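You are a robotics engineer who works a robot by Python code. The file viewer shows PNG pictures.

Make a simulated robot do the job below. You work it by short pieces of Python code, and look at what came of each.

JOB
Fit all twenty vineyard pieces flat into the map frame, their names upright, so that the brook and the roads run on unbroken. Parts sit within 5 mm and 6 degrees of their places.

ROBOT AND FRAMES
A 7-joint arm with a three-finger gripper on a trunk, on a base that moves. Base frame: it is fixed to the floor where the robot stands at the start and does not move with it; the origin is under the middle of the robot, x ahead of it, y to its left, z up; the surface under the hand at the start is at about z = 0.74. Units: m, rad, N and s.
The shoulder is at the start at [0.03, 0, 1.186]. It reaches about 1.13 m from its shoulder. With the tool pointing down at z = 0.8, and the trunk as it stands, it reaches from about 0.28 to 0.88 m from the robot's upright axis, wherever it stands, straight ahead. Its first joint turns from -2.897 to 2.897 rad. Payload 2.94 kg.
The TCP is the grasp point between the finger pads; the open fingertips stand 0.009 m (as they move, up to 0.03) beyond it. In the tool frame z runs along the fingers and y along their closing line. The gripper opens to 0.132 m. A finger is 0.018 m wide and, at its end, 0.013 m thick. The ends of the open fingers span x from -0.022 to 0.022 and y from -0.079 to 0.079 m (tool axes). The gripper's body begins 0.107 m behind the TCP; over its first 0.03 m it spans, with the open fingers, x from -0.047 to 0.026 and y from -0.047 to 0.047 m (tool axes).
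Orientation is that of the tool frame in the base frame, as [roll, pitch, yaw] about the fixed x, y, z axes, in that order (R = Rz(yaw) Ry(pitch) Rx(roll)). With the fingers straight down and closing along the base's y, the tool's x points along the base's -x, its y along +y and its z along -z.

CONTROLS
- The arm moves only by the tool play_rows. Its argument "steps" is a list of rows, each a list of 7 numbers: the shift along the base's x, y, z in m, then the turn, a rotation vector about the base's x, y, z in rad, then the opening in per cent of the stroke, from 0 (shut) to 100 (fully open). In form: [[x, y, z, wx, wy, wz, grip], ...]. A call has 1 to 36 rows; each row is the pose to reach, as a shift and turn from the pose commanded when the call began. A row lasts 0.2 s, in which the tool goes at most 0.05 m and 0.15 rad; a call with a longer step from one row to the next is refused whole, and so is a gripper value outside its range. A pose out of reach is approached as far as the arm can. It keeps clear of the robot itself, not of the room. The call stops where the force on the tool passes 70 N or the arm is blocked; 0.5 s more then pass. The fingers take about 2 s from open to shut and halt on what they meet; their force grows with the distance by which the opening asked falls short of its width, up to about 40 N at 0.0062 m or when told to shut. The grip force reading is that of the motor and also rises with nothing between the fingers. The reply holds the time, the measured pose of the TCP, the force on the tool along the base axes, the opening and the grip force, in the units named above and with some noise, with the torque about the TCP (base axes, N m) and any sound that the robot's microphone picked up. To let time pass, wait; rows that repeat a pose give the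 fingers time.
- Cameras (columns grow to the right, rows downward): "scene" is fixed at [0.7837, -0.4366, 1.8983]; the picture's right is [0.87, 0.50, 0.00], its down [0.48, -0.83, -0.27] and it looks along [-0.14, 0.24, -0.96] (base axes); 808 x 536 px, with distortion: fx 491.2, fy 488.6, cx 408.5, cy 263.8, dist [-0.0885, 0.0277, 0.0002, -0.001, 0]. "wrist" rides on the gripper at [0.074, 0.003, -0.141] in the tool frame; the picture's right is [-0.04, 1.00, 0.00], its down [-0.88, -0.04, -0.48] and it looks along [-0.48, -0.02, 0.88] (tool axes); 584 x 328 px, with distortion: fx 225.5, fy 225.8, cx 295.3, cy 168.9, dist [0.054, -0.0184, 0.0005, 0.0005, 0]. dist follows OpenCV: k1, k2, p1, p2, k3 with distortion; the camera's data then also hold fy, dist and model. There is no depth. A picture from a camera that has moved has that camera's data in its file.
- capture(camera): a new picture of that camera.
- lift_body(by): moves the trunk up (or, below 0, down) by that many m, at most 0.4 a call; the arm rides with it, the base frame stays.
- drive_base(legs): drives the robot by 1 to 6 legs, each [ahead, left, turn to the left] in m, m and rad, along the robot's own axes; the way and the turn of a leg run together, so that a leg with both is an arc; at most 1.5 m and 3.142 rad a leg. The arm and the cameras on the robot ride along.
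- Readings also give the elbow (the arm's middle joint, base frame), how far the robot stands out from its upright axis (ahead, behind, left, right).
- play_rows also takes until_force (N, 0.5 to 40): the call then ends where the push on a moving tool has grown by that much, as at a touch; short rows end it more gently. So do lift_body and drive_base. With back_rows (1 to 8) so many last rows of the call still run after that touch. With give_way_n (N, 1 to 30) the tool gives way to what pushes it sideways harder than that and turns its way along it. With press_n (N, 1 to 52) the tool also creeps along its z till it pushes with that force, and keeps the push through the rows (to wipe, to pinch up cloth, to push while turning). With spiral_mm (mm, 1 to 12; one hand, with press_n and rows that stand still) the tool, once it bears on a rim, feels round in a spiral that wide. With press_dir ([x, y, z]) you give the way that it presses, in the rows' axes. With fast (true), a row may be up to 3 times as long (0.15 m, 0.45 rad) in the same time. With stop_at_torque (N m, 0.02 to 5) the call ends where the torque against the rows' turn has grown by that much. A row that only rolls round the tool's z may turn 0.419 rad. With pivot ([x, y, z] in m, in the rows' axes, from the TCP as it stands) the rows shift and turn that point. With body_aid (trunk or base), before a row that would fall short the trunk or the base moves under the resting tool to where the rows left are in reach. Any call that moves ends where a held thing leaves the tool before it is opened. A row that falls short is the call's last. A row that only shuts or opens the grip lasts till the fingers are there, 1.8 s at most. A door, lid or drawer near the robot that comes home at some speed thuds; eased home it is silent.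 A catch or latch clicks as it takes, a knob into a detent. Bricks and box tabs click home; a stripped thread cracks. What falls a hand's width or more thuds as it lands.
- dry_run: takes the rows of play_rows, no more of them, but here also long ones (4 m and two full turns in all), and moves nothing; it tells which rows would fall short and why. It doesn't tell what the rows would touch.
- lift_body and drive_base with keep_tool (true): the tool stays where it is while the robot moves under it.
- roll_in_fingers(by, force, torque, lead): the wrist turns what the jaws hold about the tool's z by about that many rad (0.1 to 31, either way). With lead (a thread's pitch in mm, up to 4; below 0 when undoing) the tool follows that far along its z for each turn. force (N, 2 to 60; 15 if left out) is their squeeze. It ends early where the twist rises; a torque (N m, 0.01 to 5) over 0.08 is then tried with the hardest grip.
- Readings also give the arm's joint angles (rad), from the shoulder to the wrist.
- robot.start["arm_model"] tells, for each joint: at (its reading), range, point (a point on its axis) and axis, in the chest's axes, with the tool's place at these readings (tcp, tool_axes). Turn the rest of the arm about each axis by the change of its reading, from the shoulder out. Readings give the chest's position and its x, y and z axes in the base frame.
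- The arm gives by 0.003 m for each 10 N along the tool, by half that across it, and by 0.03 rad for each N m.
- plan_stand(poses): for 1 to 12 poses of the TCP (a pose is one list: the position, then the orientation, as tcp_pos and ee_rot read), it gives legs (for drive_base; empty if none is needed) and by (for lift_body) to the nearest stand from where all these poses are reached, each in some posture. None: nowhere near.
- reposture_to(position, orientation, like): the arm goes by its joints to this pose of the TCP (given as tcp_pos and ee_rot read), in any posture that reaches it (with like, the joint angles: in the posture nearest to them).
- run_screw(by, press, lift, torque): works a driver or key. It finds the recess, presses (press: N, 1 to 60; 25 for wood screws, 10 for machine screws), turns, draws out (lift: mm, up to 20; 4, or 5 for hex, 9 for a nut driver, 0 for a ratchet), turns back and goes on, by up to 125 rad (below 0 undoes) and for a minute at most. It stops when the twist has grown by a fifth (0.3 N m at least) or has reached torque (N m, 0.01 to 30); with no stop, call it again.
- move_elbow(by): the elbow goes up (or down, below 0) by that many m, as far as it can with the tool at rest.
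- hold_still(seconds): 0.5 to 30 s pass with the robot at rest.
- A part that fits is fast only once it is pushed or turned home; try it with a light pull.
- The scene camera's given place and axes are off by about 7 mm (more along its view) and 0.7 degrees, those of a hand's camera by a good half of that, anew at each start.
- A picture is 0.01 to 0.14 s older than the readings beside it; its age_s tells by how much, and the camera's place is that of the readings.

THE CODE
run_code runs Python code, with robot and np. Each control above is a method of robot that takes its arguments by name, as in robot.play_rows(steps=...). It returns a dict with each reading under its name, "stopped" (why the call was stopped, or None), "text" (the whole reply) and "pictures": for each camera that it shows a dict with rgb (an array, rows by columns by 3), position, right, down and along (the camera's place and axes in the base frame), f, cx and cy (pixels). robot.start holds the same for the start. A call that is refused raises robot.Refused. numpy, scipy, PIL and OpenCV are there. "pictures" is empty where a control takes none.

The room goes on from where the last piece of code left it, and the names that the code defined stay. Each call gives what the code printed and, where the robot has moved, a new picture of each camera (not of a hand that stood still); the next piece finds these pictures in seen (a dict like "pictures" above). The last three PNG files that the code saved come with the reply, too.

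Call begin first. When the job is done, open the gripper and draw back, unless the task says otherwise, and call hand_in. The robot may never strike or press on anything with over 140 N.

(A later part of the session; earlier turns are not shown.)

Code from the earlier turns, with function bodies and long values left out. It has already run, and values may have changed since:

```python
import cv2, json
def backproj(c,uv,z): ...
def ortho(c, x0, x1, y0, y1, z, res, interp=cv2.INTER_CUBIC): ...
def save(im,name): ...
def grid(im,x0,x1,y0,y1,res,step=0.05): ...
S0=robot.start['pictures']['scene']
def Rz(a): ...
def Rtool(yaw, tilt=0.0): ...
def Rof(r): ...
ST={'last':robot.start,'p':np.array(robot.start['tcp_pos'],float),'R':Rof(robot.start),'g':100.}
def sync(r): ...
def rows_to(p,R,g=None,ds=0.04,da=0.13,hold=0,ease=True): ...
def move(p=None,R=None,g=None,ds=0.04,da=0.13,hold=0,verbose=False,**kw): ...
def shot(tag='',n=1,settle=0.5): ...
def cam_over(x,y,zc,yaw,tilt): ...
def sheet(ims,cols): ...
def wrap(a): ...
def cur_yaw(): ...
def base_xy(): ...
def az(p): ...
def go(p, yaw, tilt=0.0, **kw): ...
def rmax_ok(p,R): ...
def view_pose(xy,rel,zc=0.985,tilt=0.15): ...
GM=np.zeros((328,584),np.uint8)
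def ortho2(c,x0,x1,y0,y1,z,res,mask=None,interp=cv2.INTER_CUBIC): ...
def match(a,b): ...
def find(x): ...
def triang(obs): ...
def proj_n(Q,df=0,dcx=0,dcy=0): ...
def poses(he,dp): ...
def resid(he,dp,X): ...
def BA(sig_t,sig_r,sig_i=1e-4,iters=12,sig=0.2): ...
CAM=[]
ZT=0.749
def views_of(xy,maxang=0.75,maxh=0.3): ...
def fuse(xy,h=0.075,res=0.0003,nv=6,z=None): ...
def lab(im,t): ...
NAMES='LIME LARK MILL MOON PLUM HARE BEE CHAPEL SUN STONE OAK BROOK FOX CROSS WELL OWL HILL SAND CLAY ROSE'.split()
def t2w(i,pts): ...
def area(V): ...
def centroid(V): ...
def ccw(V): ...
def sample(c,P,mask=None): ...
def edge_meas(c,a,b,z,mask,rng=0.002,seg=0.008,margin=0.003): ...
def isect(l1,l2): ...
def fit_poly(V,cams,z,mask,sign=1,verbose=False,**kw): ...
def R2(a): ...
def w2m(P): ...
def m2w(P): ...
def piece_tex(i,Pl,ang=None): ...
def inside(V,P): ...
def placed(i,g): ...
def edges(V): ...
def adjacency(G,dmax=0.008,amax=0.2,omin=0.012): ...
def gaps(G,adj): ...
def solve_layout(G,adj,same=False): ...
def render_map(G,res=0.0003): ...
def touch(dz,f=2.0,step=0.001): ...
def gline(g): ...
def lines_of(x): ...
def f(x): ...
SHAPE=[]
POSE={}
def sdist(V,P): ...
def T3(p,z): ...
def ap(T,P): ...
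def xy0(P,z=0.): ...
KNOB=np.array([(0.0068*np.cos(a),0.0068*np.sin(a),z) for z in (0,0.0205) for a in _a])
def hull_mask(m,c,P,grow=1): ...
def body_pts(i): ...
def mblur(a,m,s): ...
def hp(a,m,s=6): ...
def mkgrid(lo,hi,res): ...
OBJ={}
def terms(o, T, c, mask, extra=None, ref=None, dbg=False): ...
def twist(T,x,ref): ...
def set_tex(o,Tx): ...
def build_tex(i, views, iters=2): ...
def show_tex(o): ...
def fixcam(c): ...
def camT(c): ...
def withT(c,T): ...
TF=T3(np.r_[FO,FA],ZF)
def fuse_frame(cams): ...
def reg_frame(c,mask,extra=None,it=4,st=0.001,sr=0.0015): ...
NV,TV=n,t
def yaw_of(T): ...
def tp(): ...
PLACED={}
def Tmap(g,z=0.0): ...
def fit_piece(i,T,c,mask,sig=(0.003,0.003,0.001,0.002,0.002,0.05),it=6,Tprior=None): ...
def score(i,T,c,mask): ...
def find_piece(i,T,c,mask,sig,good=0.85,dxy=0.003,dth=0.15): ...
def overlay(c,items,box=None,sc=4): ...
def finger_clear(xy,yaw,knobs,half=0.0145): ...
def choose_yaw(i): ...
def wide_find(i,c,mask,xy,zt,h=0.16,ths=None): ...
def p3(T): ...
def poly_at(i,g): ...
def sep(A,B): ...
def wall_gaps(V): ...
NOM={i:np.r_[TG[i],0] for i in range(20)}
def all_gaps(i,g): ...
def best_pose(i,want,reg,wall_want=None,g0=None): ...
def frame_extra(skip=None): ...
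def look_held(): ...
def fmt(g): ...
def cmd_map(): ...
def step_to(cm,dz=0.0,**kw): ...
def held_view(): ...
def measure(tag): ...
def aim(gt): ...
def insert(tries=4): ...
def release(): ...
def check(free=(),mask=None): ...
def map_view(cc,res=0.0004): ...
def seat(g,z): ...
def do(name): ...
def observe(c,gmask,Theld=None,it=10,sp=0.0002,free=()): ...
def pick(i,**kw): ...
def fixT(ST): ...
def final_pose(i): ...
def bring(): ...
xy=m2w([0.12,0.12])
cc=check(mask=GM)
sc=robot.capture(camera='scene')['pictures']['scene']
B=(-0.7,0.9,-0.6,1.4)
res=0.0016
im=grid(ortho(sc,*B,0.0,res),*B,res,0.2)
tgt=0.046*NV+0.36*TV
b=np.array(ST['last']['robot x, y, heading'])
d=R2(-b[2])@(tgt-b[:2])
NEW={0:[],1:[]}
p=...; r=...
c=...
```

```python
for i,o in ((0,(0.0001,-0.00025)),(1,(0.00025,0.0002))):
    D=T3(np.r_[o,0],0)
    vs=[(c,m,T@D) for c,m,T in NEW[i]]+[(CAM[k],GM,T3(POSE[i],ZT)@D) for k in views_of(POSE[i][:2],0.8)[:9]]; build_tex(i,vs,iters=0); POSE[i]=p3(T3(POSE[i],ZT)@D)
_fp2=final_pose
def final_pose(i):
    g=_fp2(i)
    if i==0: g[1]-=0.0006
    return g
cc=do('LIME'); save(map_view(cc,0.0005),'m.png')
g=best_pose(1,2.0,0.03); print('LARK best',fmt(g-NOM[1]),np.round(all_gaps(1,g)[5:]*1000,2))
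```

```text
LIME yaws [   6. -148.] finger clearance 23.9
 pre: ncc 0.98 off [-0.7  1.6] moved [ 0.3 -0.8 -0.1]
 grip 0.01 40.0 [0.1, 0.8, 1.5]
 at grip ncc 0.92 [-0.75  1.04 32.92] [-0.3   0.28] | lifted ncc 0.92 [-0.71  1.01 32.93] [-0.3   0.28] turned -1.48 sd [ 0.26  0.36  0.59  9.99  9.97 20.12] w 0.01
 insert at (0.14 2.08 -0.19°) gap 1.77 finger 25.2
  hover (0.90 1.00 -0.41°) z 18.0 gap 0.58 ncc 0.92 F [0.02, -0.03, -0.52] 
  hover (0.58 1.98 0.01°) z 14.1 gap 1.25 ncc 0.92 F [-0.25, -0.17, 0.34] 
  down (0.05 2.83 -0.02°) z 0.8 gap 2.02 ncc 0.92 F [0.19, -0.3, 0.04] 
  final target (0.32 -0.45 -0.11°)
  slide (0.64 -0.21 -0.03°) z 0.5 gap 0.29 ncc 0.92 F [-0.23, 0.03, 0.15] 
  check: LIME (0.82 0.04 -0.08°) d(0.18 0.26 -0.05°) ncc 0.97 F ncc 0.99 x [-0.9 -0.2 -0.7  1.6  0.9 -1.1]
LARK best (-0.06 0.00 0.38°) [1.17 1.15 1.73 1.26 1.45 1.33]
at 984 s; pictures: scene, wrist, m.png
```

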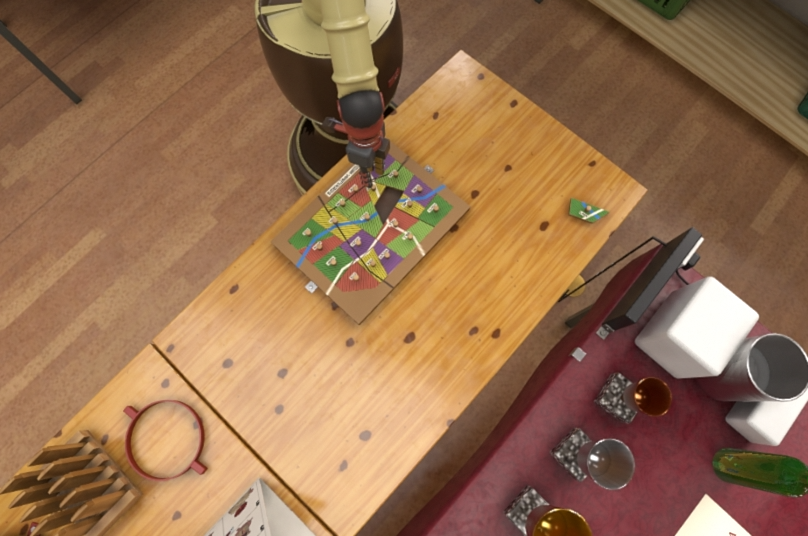

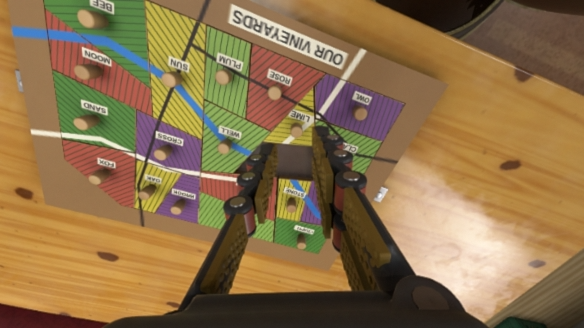

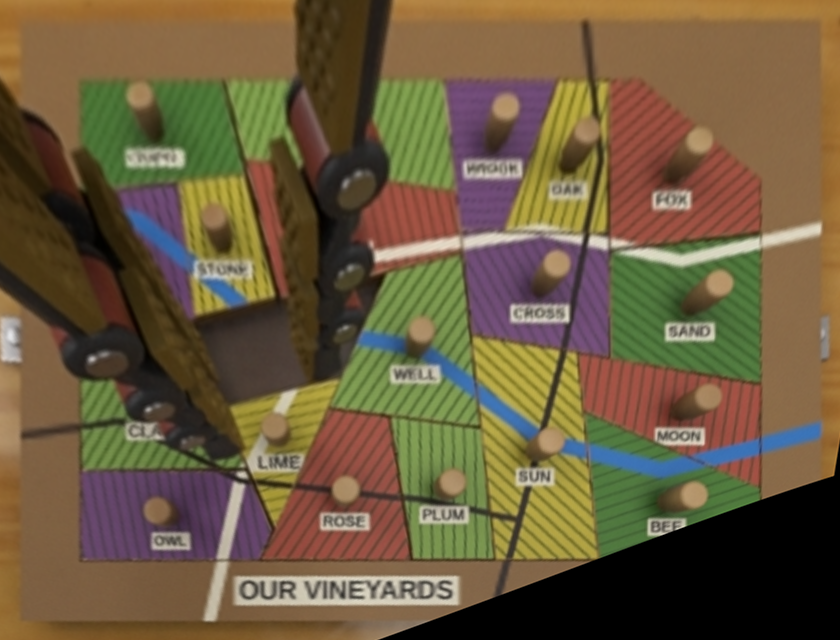

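```python
cc=do('LARK'); save(map_view(cc,0.0005),'m.png')
```

```text
LARK yaws [-14.  84.] finger clearance 19.8
 pre: ncc 0.99 off [-0.1  0.9] moved [ 0.5  0.8 -0.2]
 grip 0.0106 39.4 [-0.2, 0.4, -0.2]
 at grip ncc 0.97 [-0.82  1.12 35.3 ] [-0.23  0.28] | lifted ncc 0.97 [-0.75  1.11 35.22] [-0.22  0.33] turned -13.66 sd [0.09 0.2  0.5  9.07 8.04 3.72] w 0.0106
 insert at (-0.06 0.00 0.38°) gap 1.15 finger 19.7
  hover (0.61 -0.54 0.12°) z 17.2 gap 0.43 ncc 0.96 F [-0.08, 0.04, 0.12] 
  hover (0.39 0.44 0.07°) z 14.1 gap 0.61 ncc 0.96 F [0.01, -0.16, -0.61] 
  hover (-0.44 0.28 0.04°) z 14.2 gap 0.55 ncc 0.96 F [0.23, 0.05, -0.26] 
  hover (-0.00 0.21 0.51°) z 14.4 gap 1.05 ncc 0.96 F [0.06, 0.19, -0.23] 
  down (0.02 -0.62 0.41°) z 0.8 gap 0.53 ncc 0.96 F [-0.35, 0.08, -0.24] 
  final target (0.30 0.05 0.36°)
  slide (1.21 -0.31 0.36°) z 0.9 gap -0.02 ncc 0.96 F [-0.11, 0.22, -0.19] 
  slide (0.36 -0.55 0.35°) z 1.1 gap 0.55 ncc 0.96 F [-0.04, 0.36, -0.24] 
  check: WELL (0.88 0.31 0.23°) d(0.74 -0.25 0.10°) ncc 0.98 | LIME (0.74 -0.34 -0.03°) d(-0.08 -0.38 0.05°) ncc 0.98 | LARK (0.31 -0.01 -0.58°) d(-0.05 0.54 -0.92°) ncc 0.98 F ncc 0.97 x [-0.2  1.  -0.1 -0.5  0.4  0.4]
at 1018 s; pictures: scene, wrist, m.png
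```

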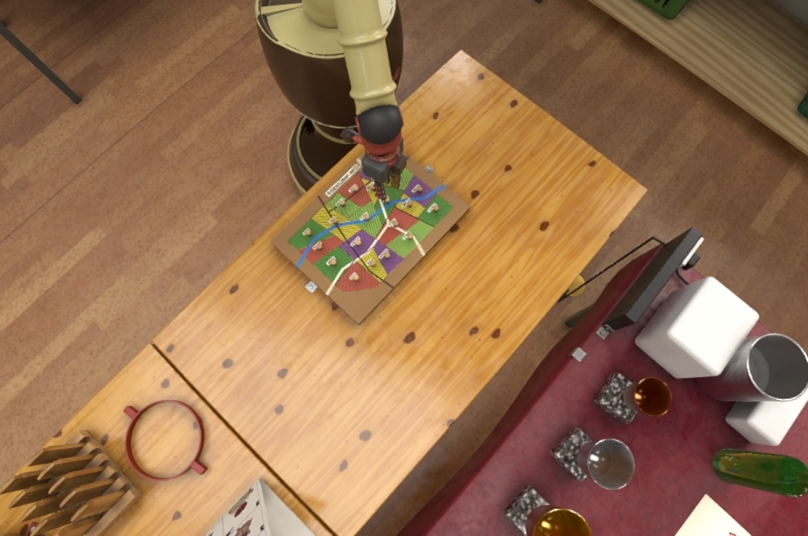

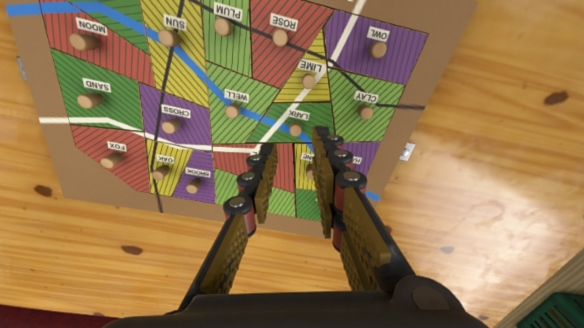

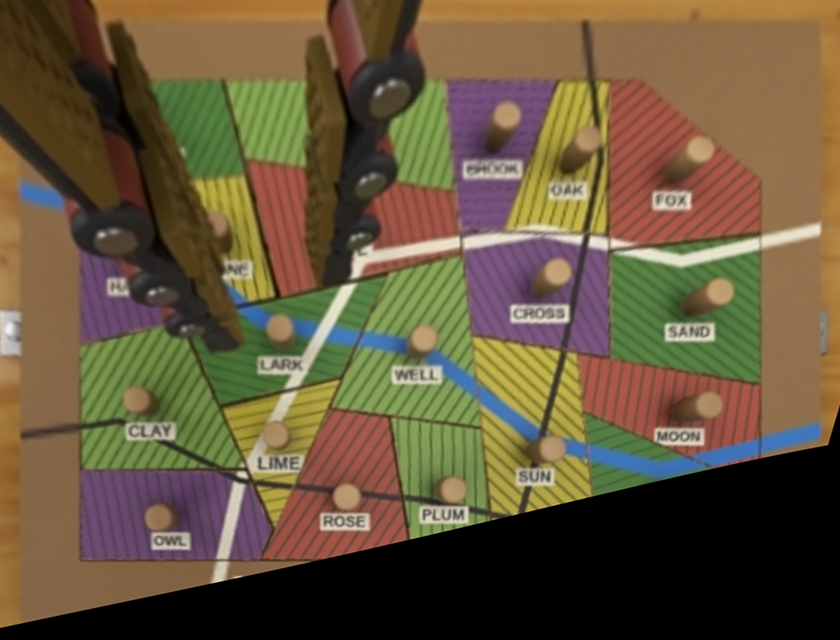

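```python
move(ST['p']+[0,0,0.02],g=100,hold=3)
VV=[]
for (u,v,yaw) in [(0.05,0.04,-0.24),(0.05,0.2,-0.24),(0.17,0.2,-0.24),(0.29,0.2,-0.24),(0.29,0.04,-0.24),(0.17,0.03,-0.24),(0.3,0.12,-1.8),(0.17,0.12,-1.8),(0.04,0.12,1.0),(0.2,0.12,1.0)]:
    xy=m2w([u,v]); p,R=cam_over(xy[0]-0.02*np.cos(yaw),xy[1]-0.02*np.sin(yaw),1.01,yaw,0.15); r=go(p,yaw,0.15); assert not r['stopped']
    c=fixcam(shot('fin',n=2)); cc,x,ps,nc=observe(c,GM,sp=0.0003); m=GM.copy()
    for j,g in PLACED.items(): hull_mask(m,cc,ap(Tmap(g),KNOB),1)
    VV.append((cc,m))
for i in range(20):
    T0=Tmap(PLACED[i]); ref=T0[:3,3]; x=np.zeros(6); Pr=np.diag(1/np.array([0.003,0.003,0.003,0.05,0.05,0.05])**2)
    for it in range(4):
        H=Pr.copy();g=Pr@x;ns=[]
        for cc,m in VV:
            if np.linalg.norm(cc['position'][:2]-ref[:2])>0.24: continue
            t=terms(OBJ[i],twist(T0,x,ref),cc,m,None,ref)
            if t is not None and t[3]>1000: H+=t[0];g+=t[1];ns.append(t[2])
        x-=np.linalg.solve(H,g)
    M=np.linalg.inv(TF)@twist(T0,x,ref); PLACED[i]=np.r_[M[:2,3],yaw_of(M)]
    print('%-7s'%NAMES[i],fmt(PLACED[i]-NOM[i]),'z %.2f mm tilt %.2f° views %d ncc %.2f'%(M[2,3]*1000,np.degrees(np.arccos(min(1,M[2,2]))),len(ns),np.median(ns)))
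P=xy0(mkgrid((-0.035,-0.035),(0.375,0.275),0.0003)); acc=0;ws=0
for cc,m in VV:
    Pw=ap(TF,P); v,ok=sample(cc,Pw,GM); d=np.linalg.norm((Pw-cc['position'])[...,:2],axis=-1); w=(ok*np.exp(-(d/0.035)**2).clip(1e-30))[...,None]; acc=acc+v*w; ws=ws+w
save((np.clip(acc/(ws+1e-40),0,1)*255).astype(np.uint8),'m.png')
```

```text
LIME    (0.71 -0.40 -0.01°) z 0.12 mm tilt 0.15° views 6 ncc 0.96
LARK    (0.28 0.00 -0.56°) z -0.05 mm tilt 0.04° views 9 ncc 0.99
MILL    (0.55 0.74 0.17°) z 0.02 mm tilt 0.07° views 8 ncc 0.98
MOON    (0.42 -0.22 -0.43°) z 0.09 mm tilt 0.47° views 5 ncc 0.97
PLUM    (0.94 0.23 -0.21°) z 0.10 mm tilt 0.11° views 5 ncc 0.96
HARE    (-0.63 -0.28 -0.24°) z 0.02 mm tilt 0.11° views 5 ncc 0.98
BEE     (0.29 -0.01 0.12°) z 0.13 mm tilt 0.19° views 5 ncc 0.98
CHAPEL  (-0.54 0.49 0.07°) z 0.07 mm tilt 0.29° views 5 ncc 0.98
SUN     (0.73 0.10 0.18°) z -0.03 mm tilt 0.13° views 8 ncc 0.99
STONE   (-1.37 0.51 -0.56°) z 0.04 mm tilt 0.14° views 8 ncc 0.97
OAK     (0.04 -0.00 -0.47°) z -0.02 mm tilt 0.03° views 8 ncc 0.98
BROOK   (0.41 0.29 -0.03°) z 0.06 mm tilt 0.17° views 8 ncc 0.97
FOX     (0.27 0.93 0.31°) z -0.02 mm tilt 0.11° views 7 ncc 0.98
CROSS   (0.59 0.19 0.03°) z -0.06 mm tilt 0.03° views 9 ncc 0.99
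WELL    (0.87 0.32 0.29°) z -0.09 mm tilt 0.03° views 7 ncc 0.98
OWL     (-0.27 -0.06 -0.20°) z 0.04 mm tilt 0.11° views 4 ncc 0.99
HILL    (0.71 0.72 0.31°) z 0.01 mm tilt 0.05° views 9 ncc 0.98
SAND    (0.67 -0.44 -0.30°) z -0.02 mm tilt 0.03° views 7 ncc 0.99
CLAY    (-0.20 0.05 0.70°) z -0.08 mm tilt 0.19° views 5 ncc 0.97
ROSE    (0.55 0.18 -0.57°) z 0.06 mm tilt 0.04° views 5 ncc 0.98
at 1047 s; pictures: scene, wrist, m.png
```

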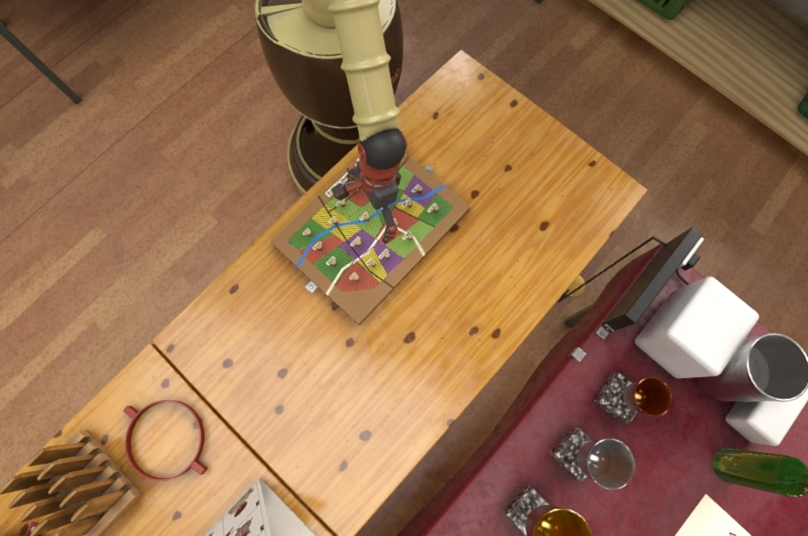

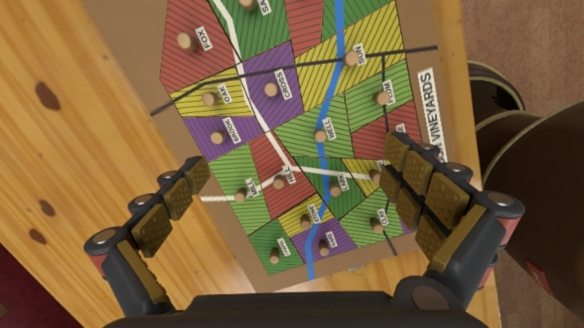

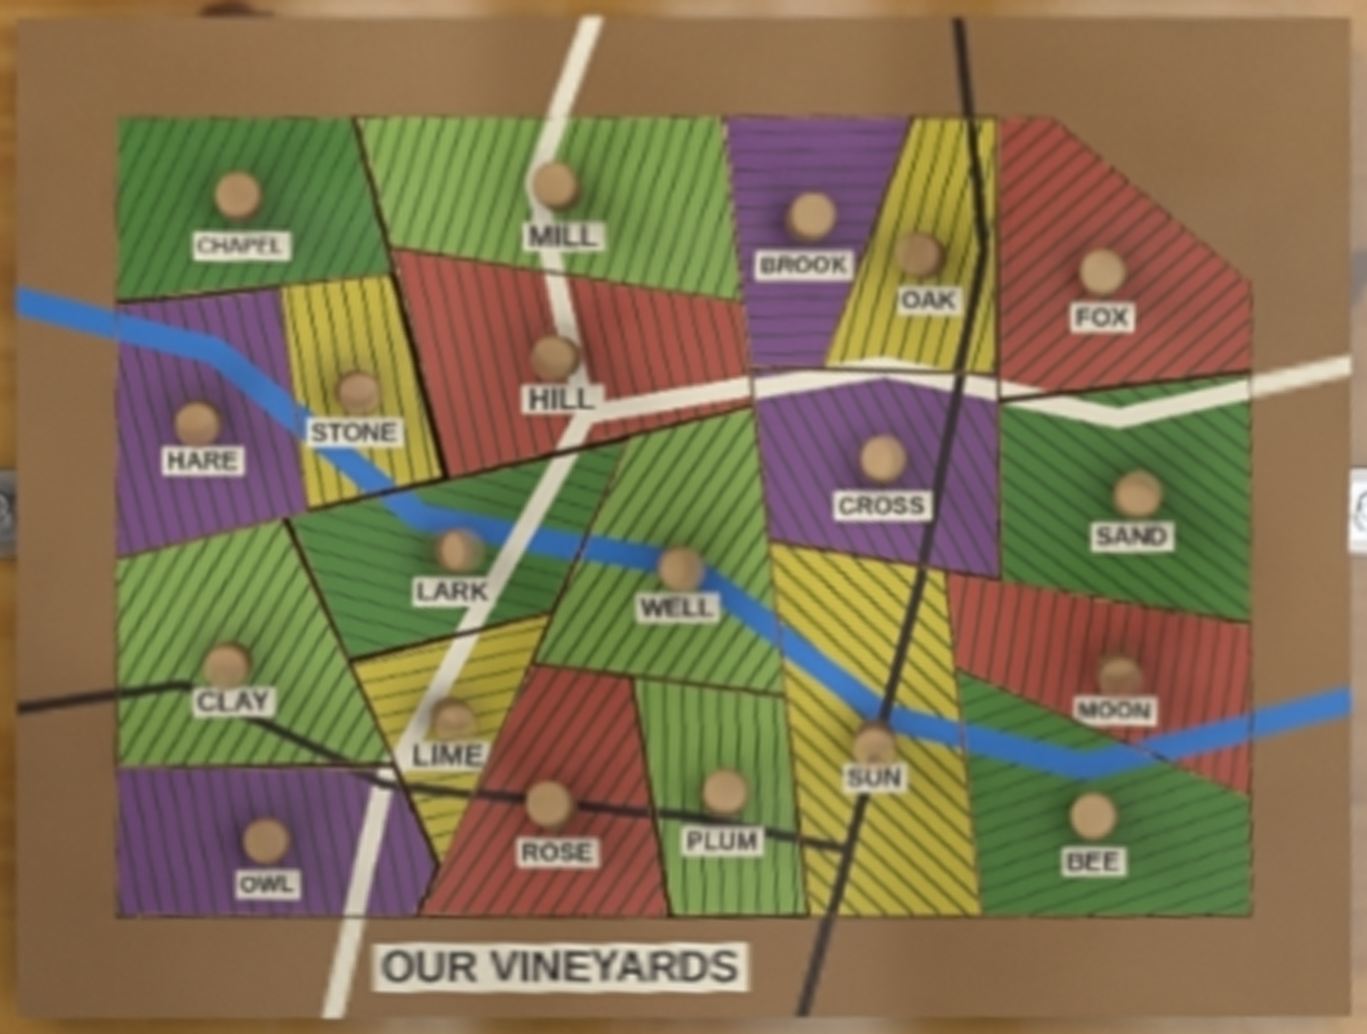

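```python
move(ST['p']+[0,0,0.08])
r=go([0.52,0.33,1.03],-0.24); r=robot.hold_still(seconds=2); print(r['tcp_pos'],r['gripper_width'])
sc=robot.capture(camera='scene')['pictures']['scene']
save(np.hstack([S0['rgb'],sc['rgb']]),'s.png')
```

```text
[0.5183, 0.3286, 1.0316] 0.1315
at 1053 s; pictures: scene, wrist, s.png
```

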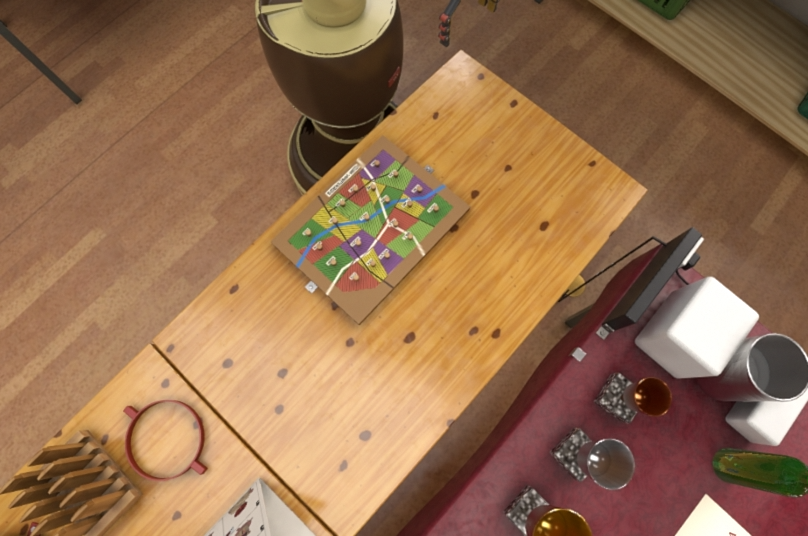

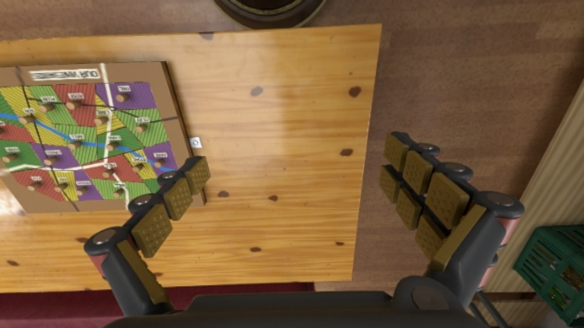

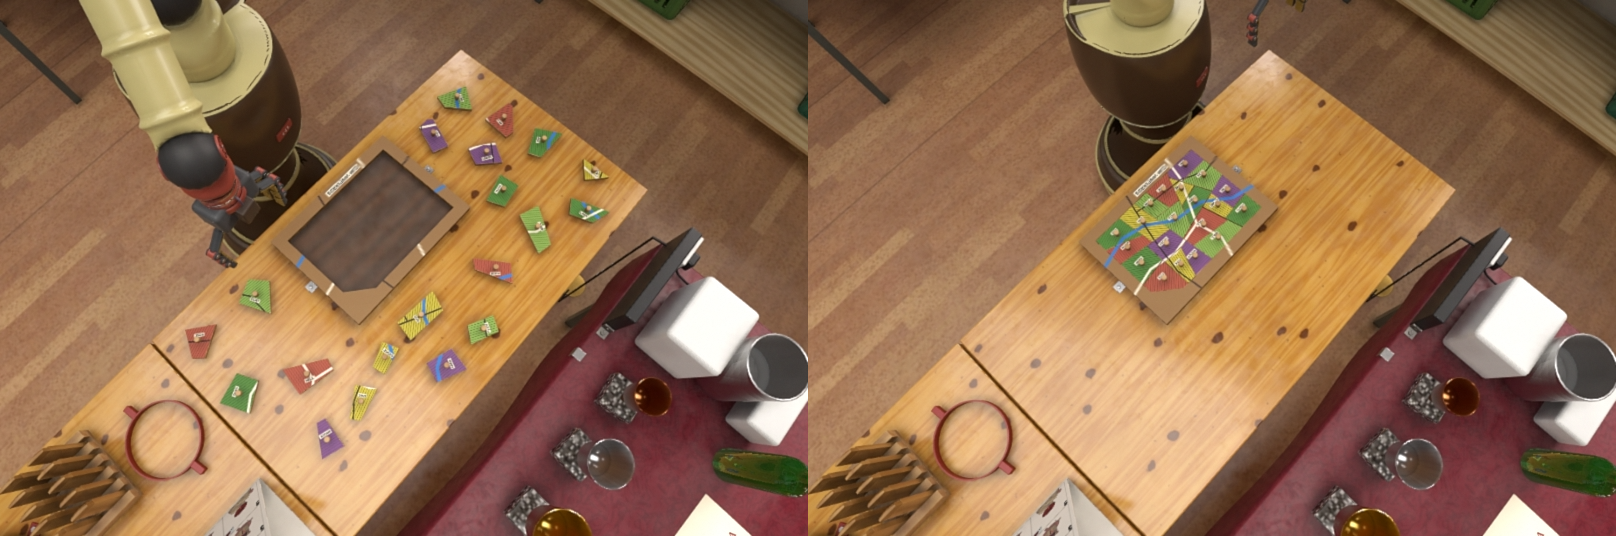

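Request:
hand_in()

```text
Handed in.
```

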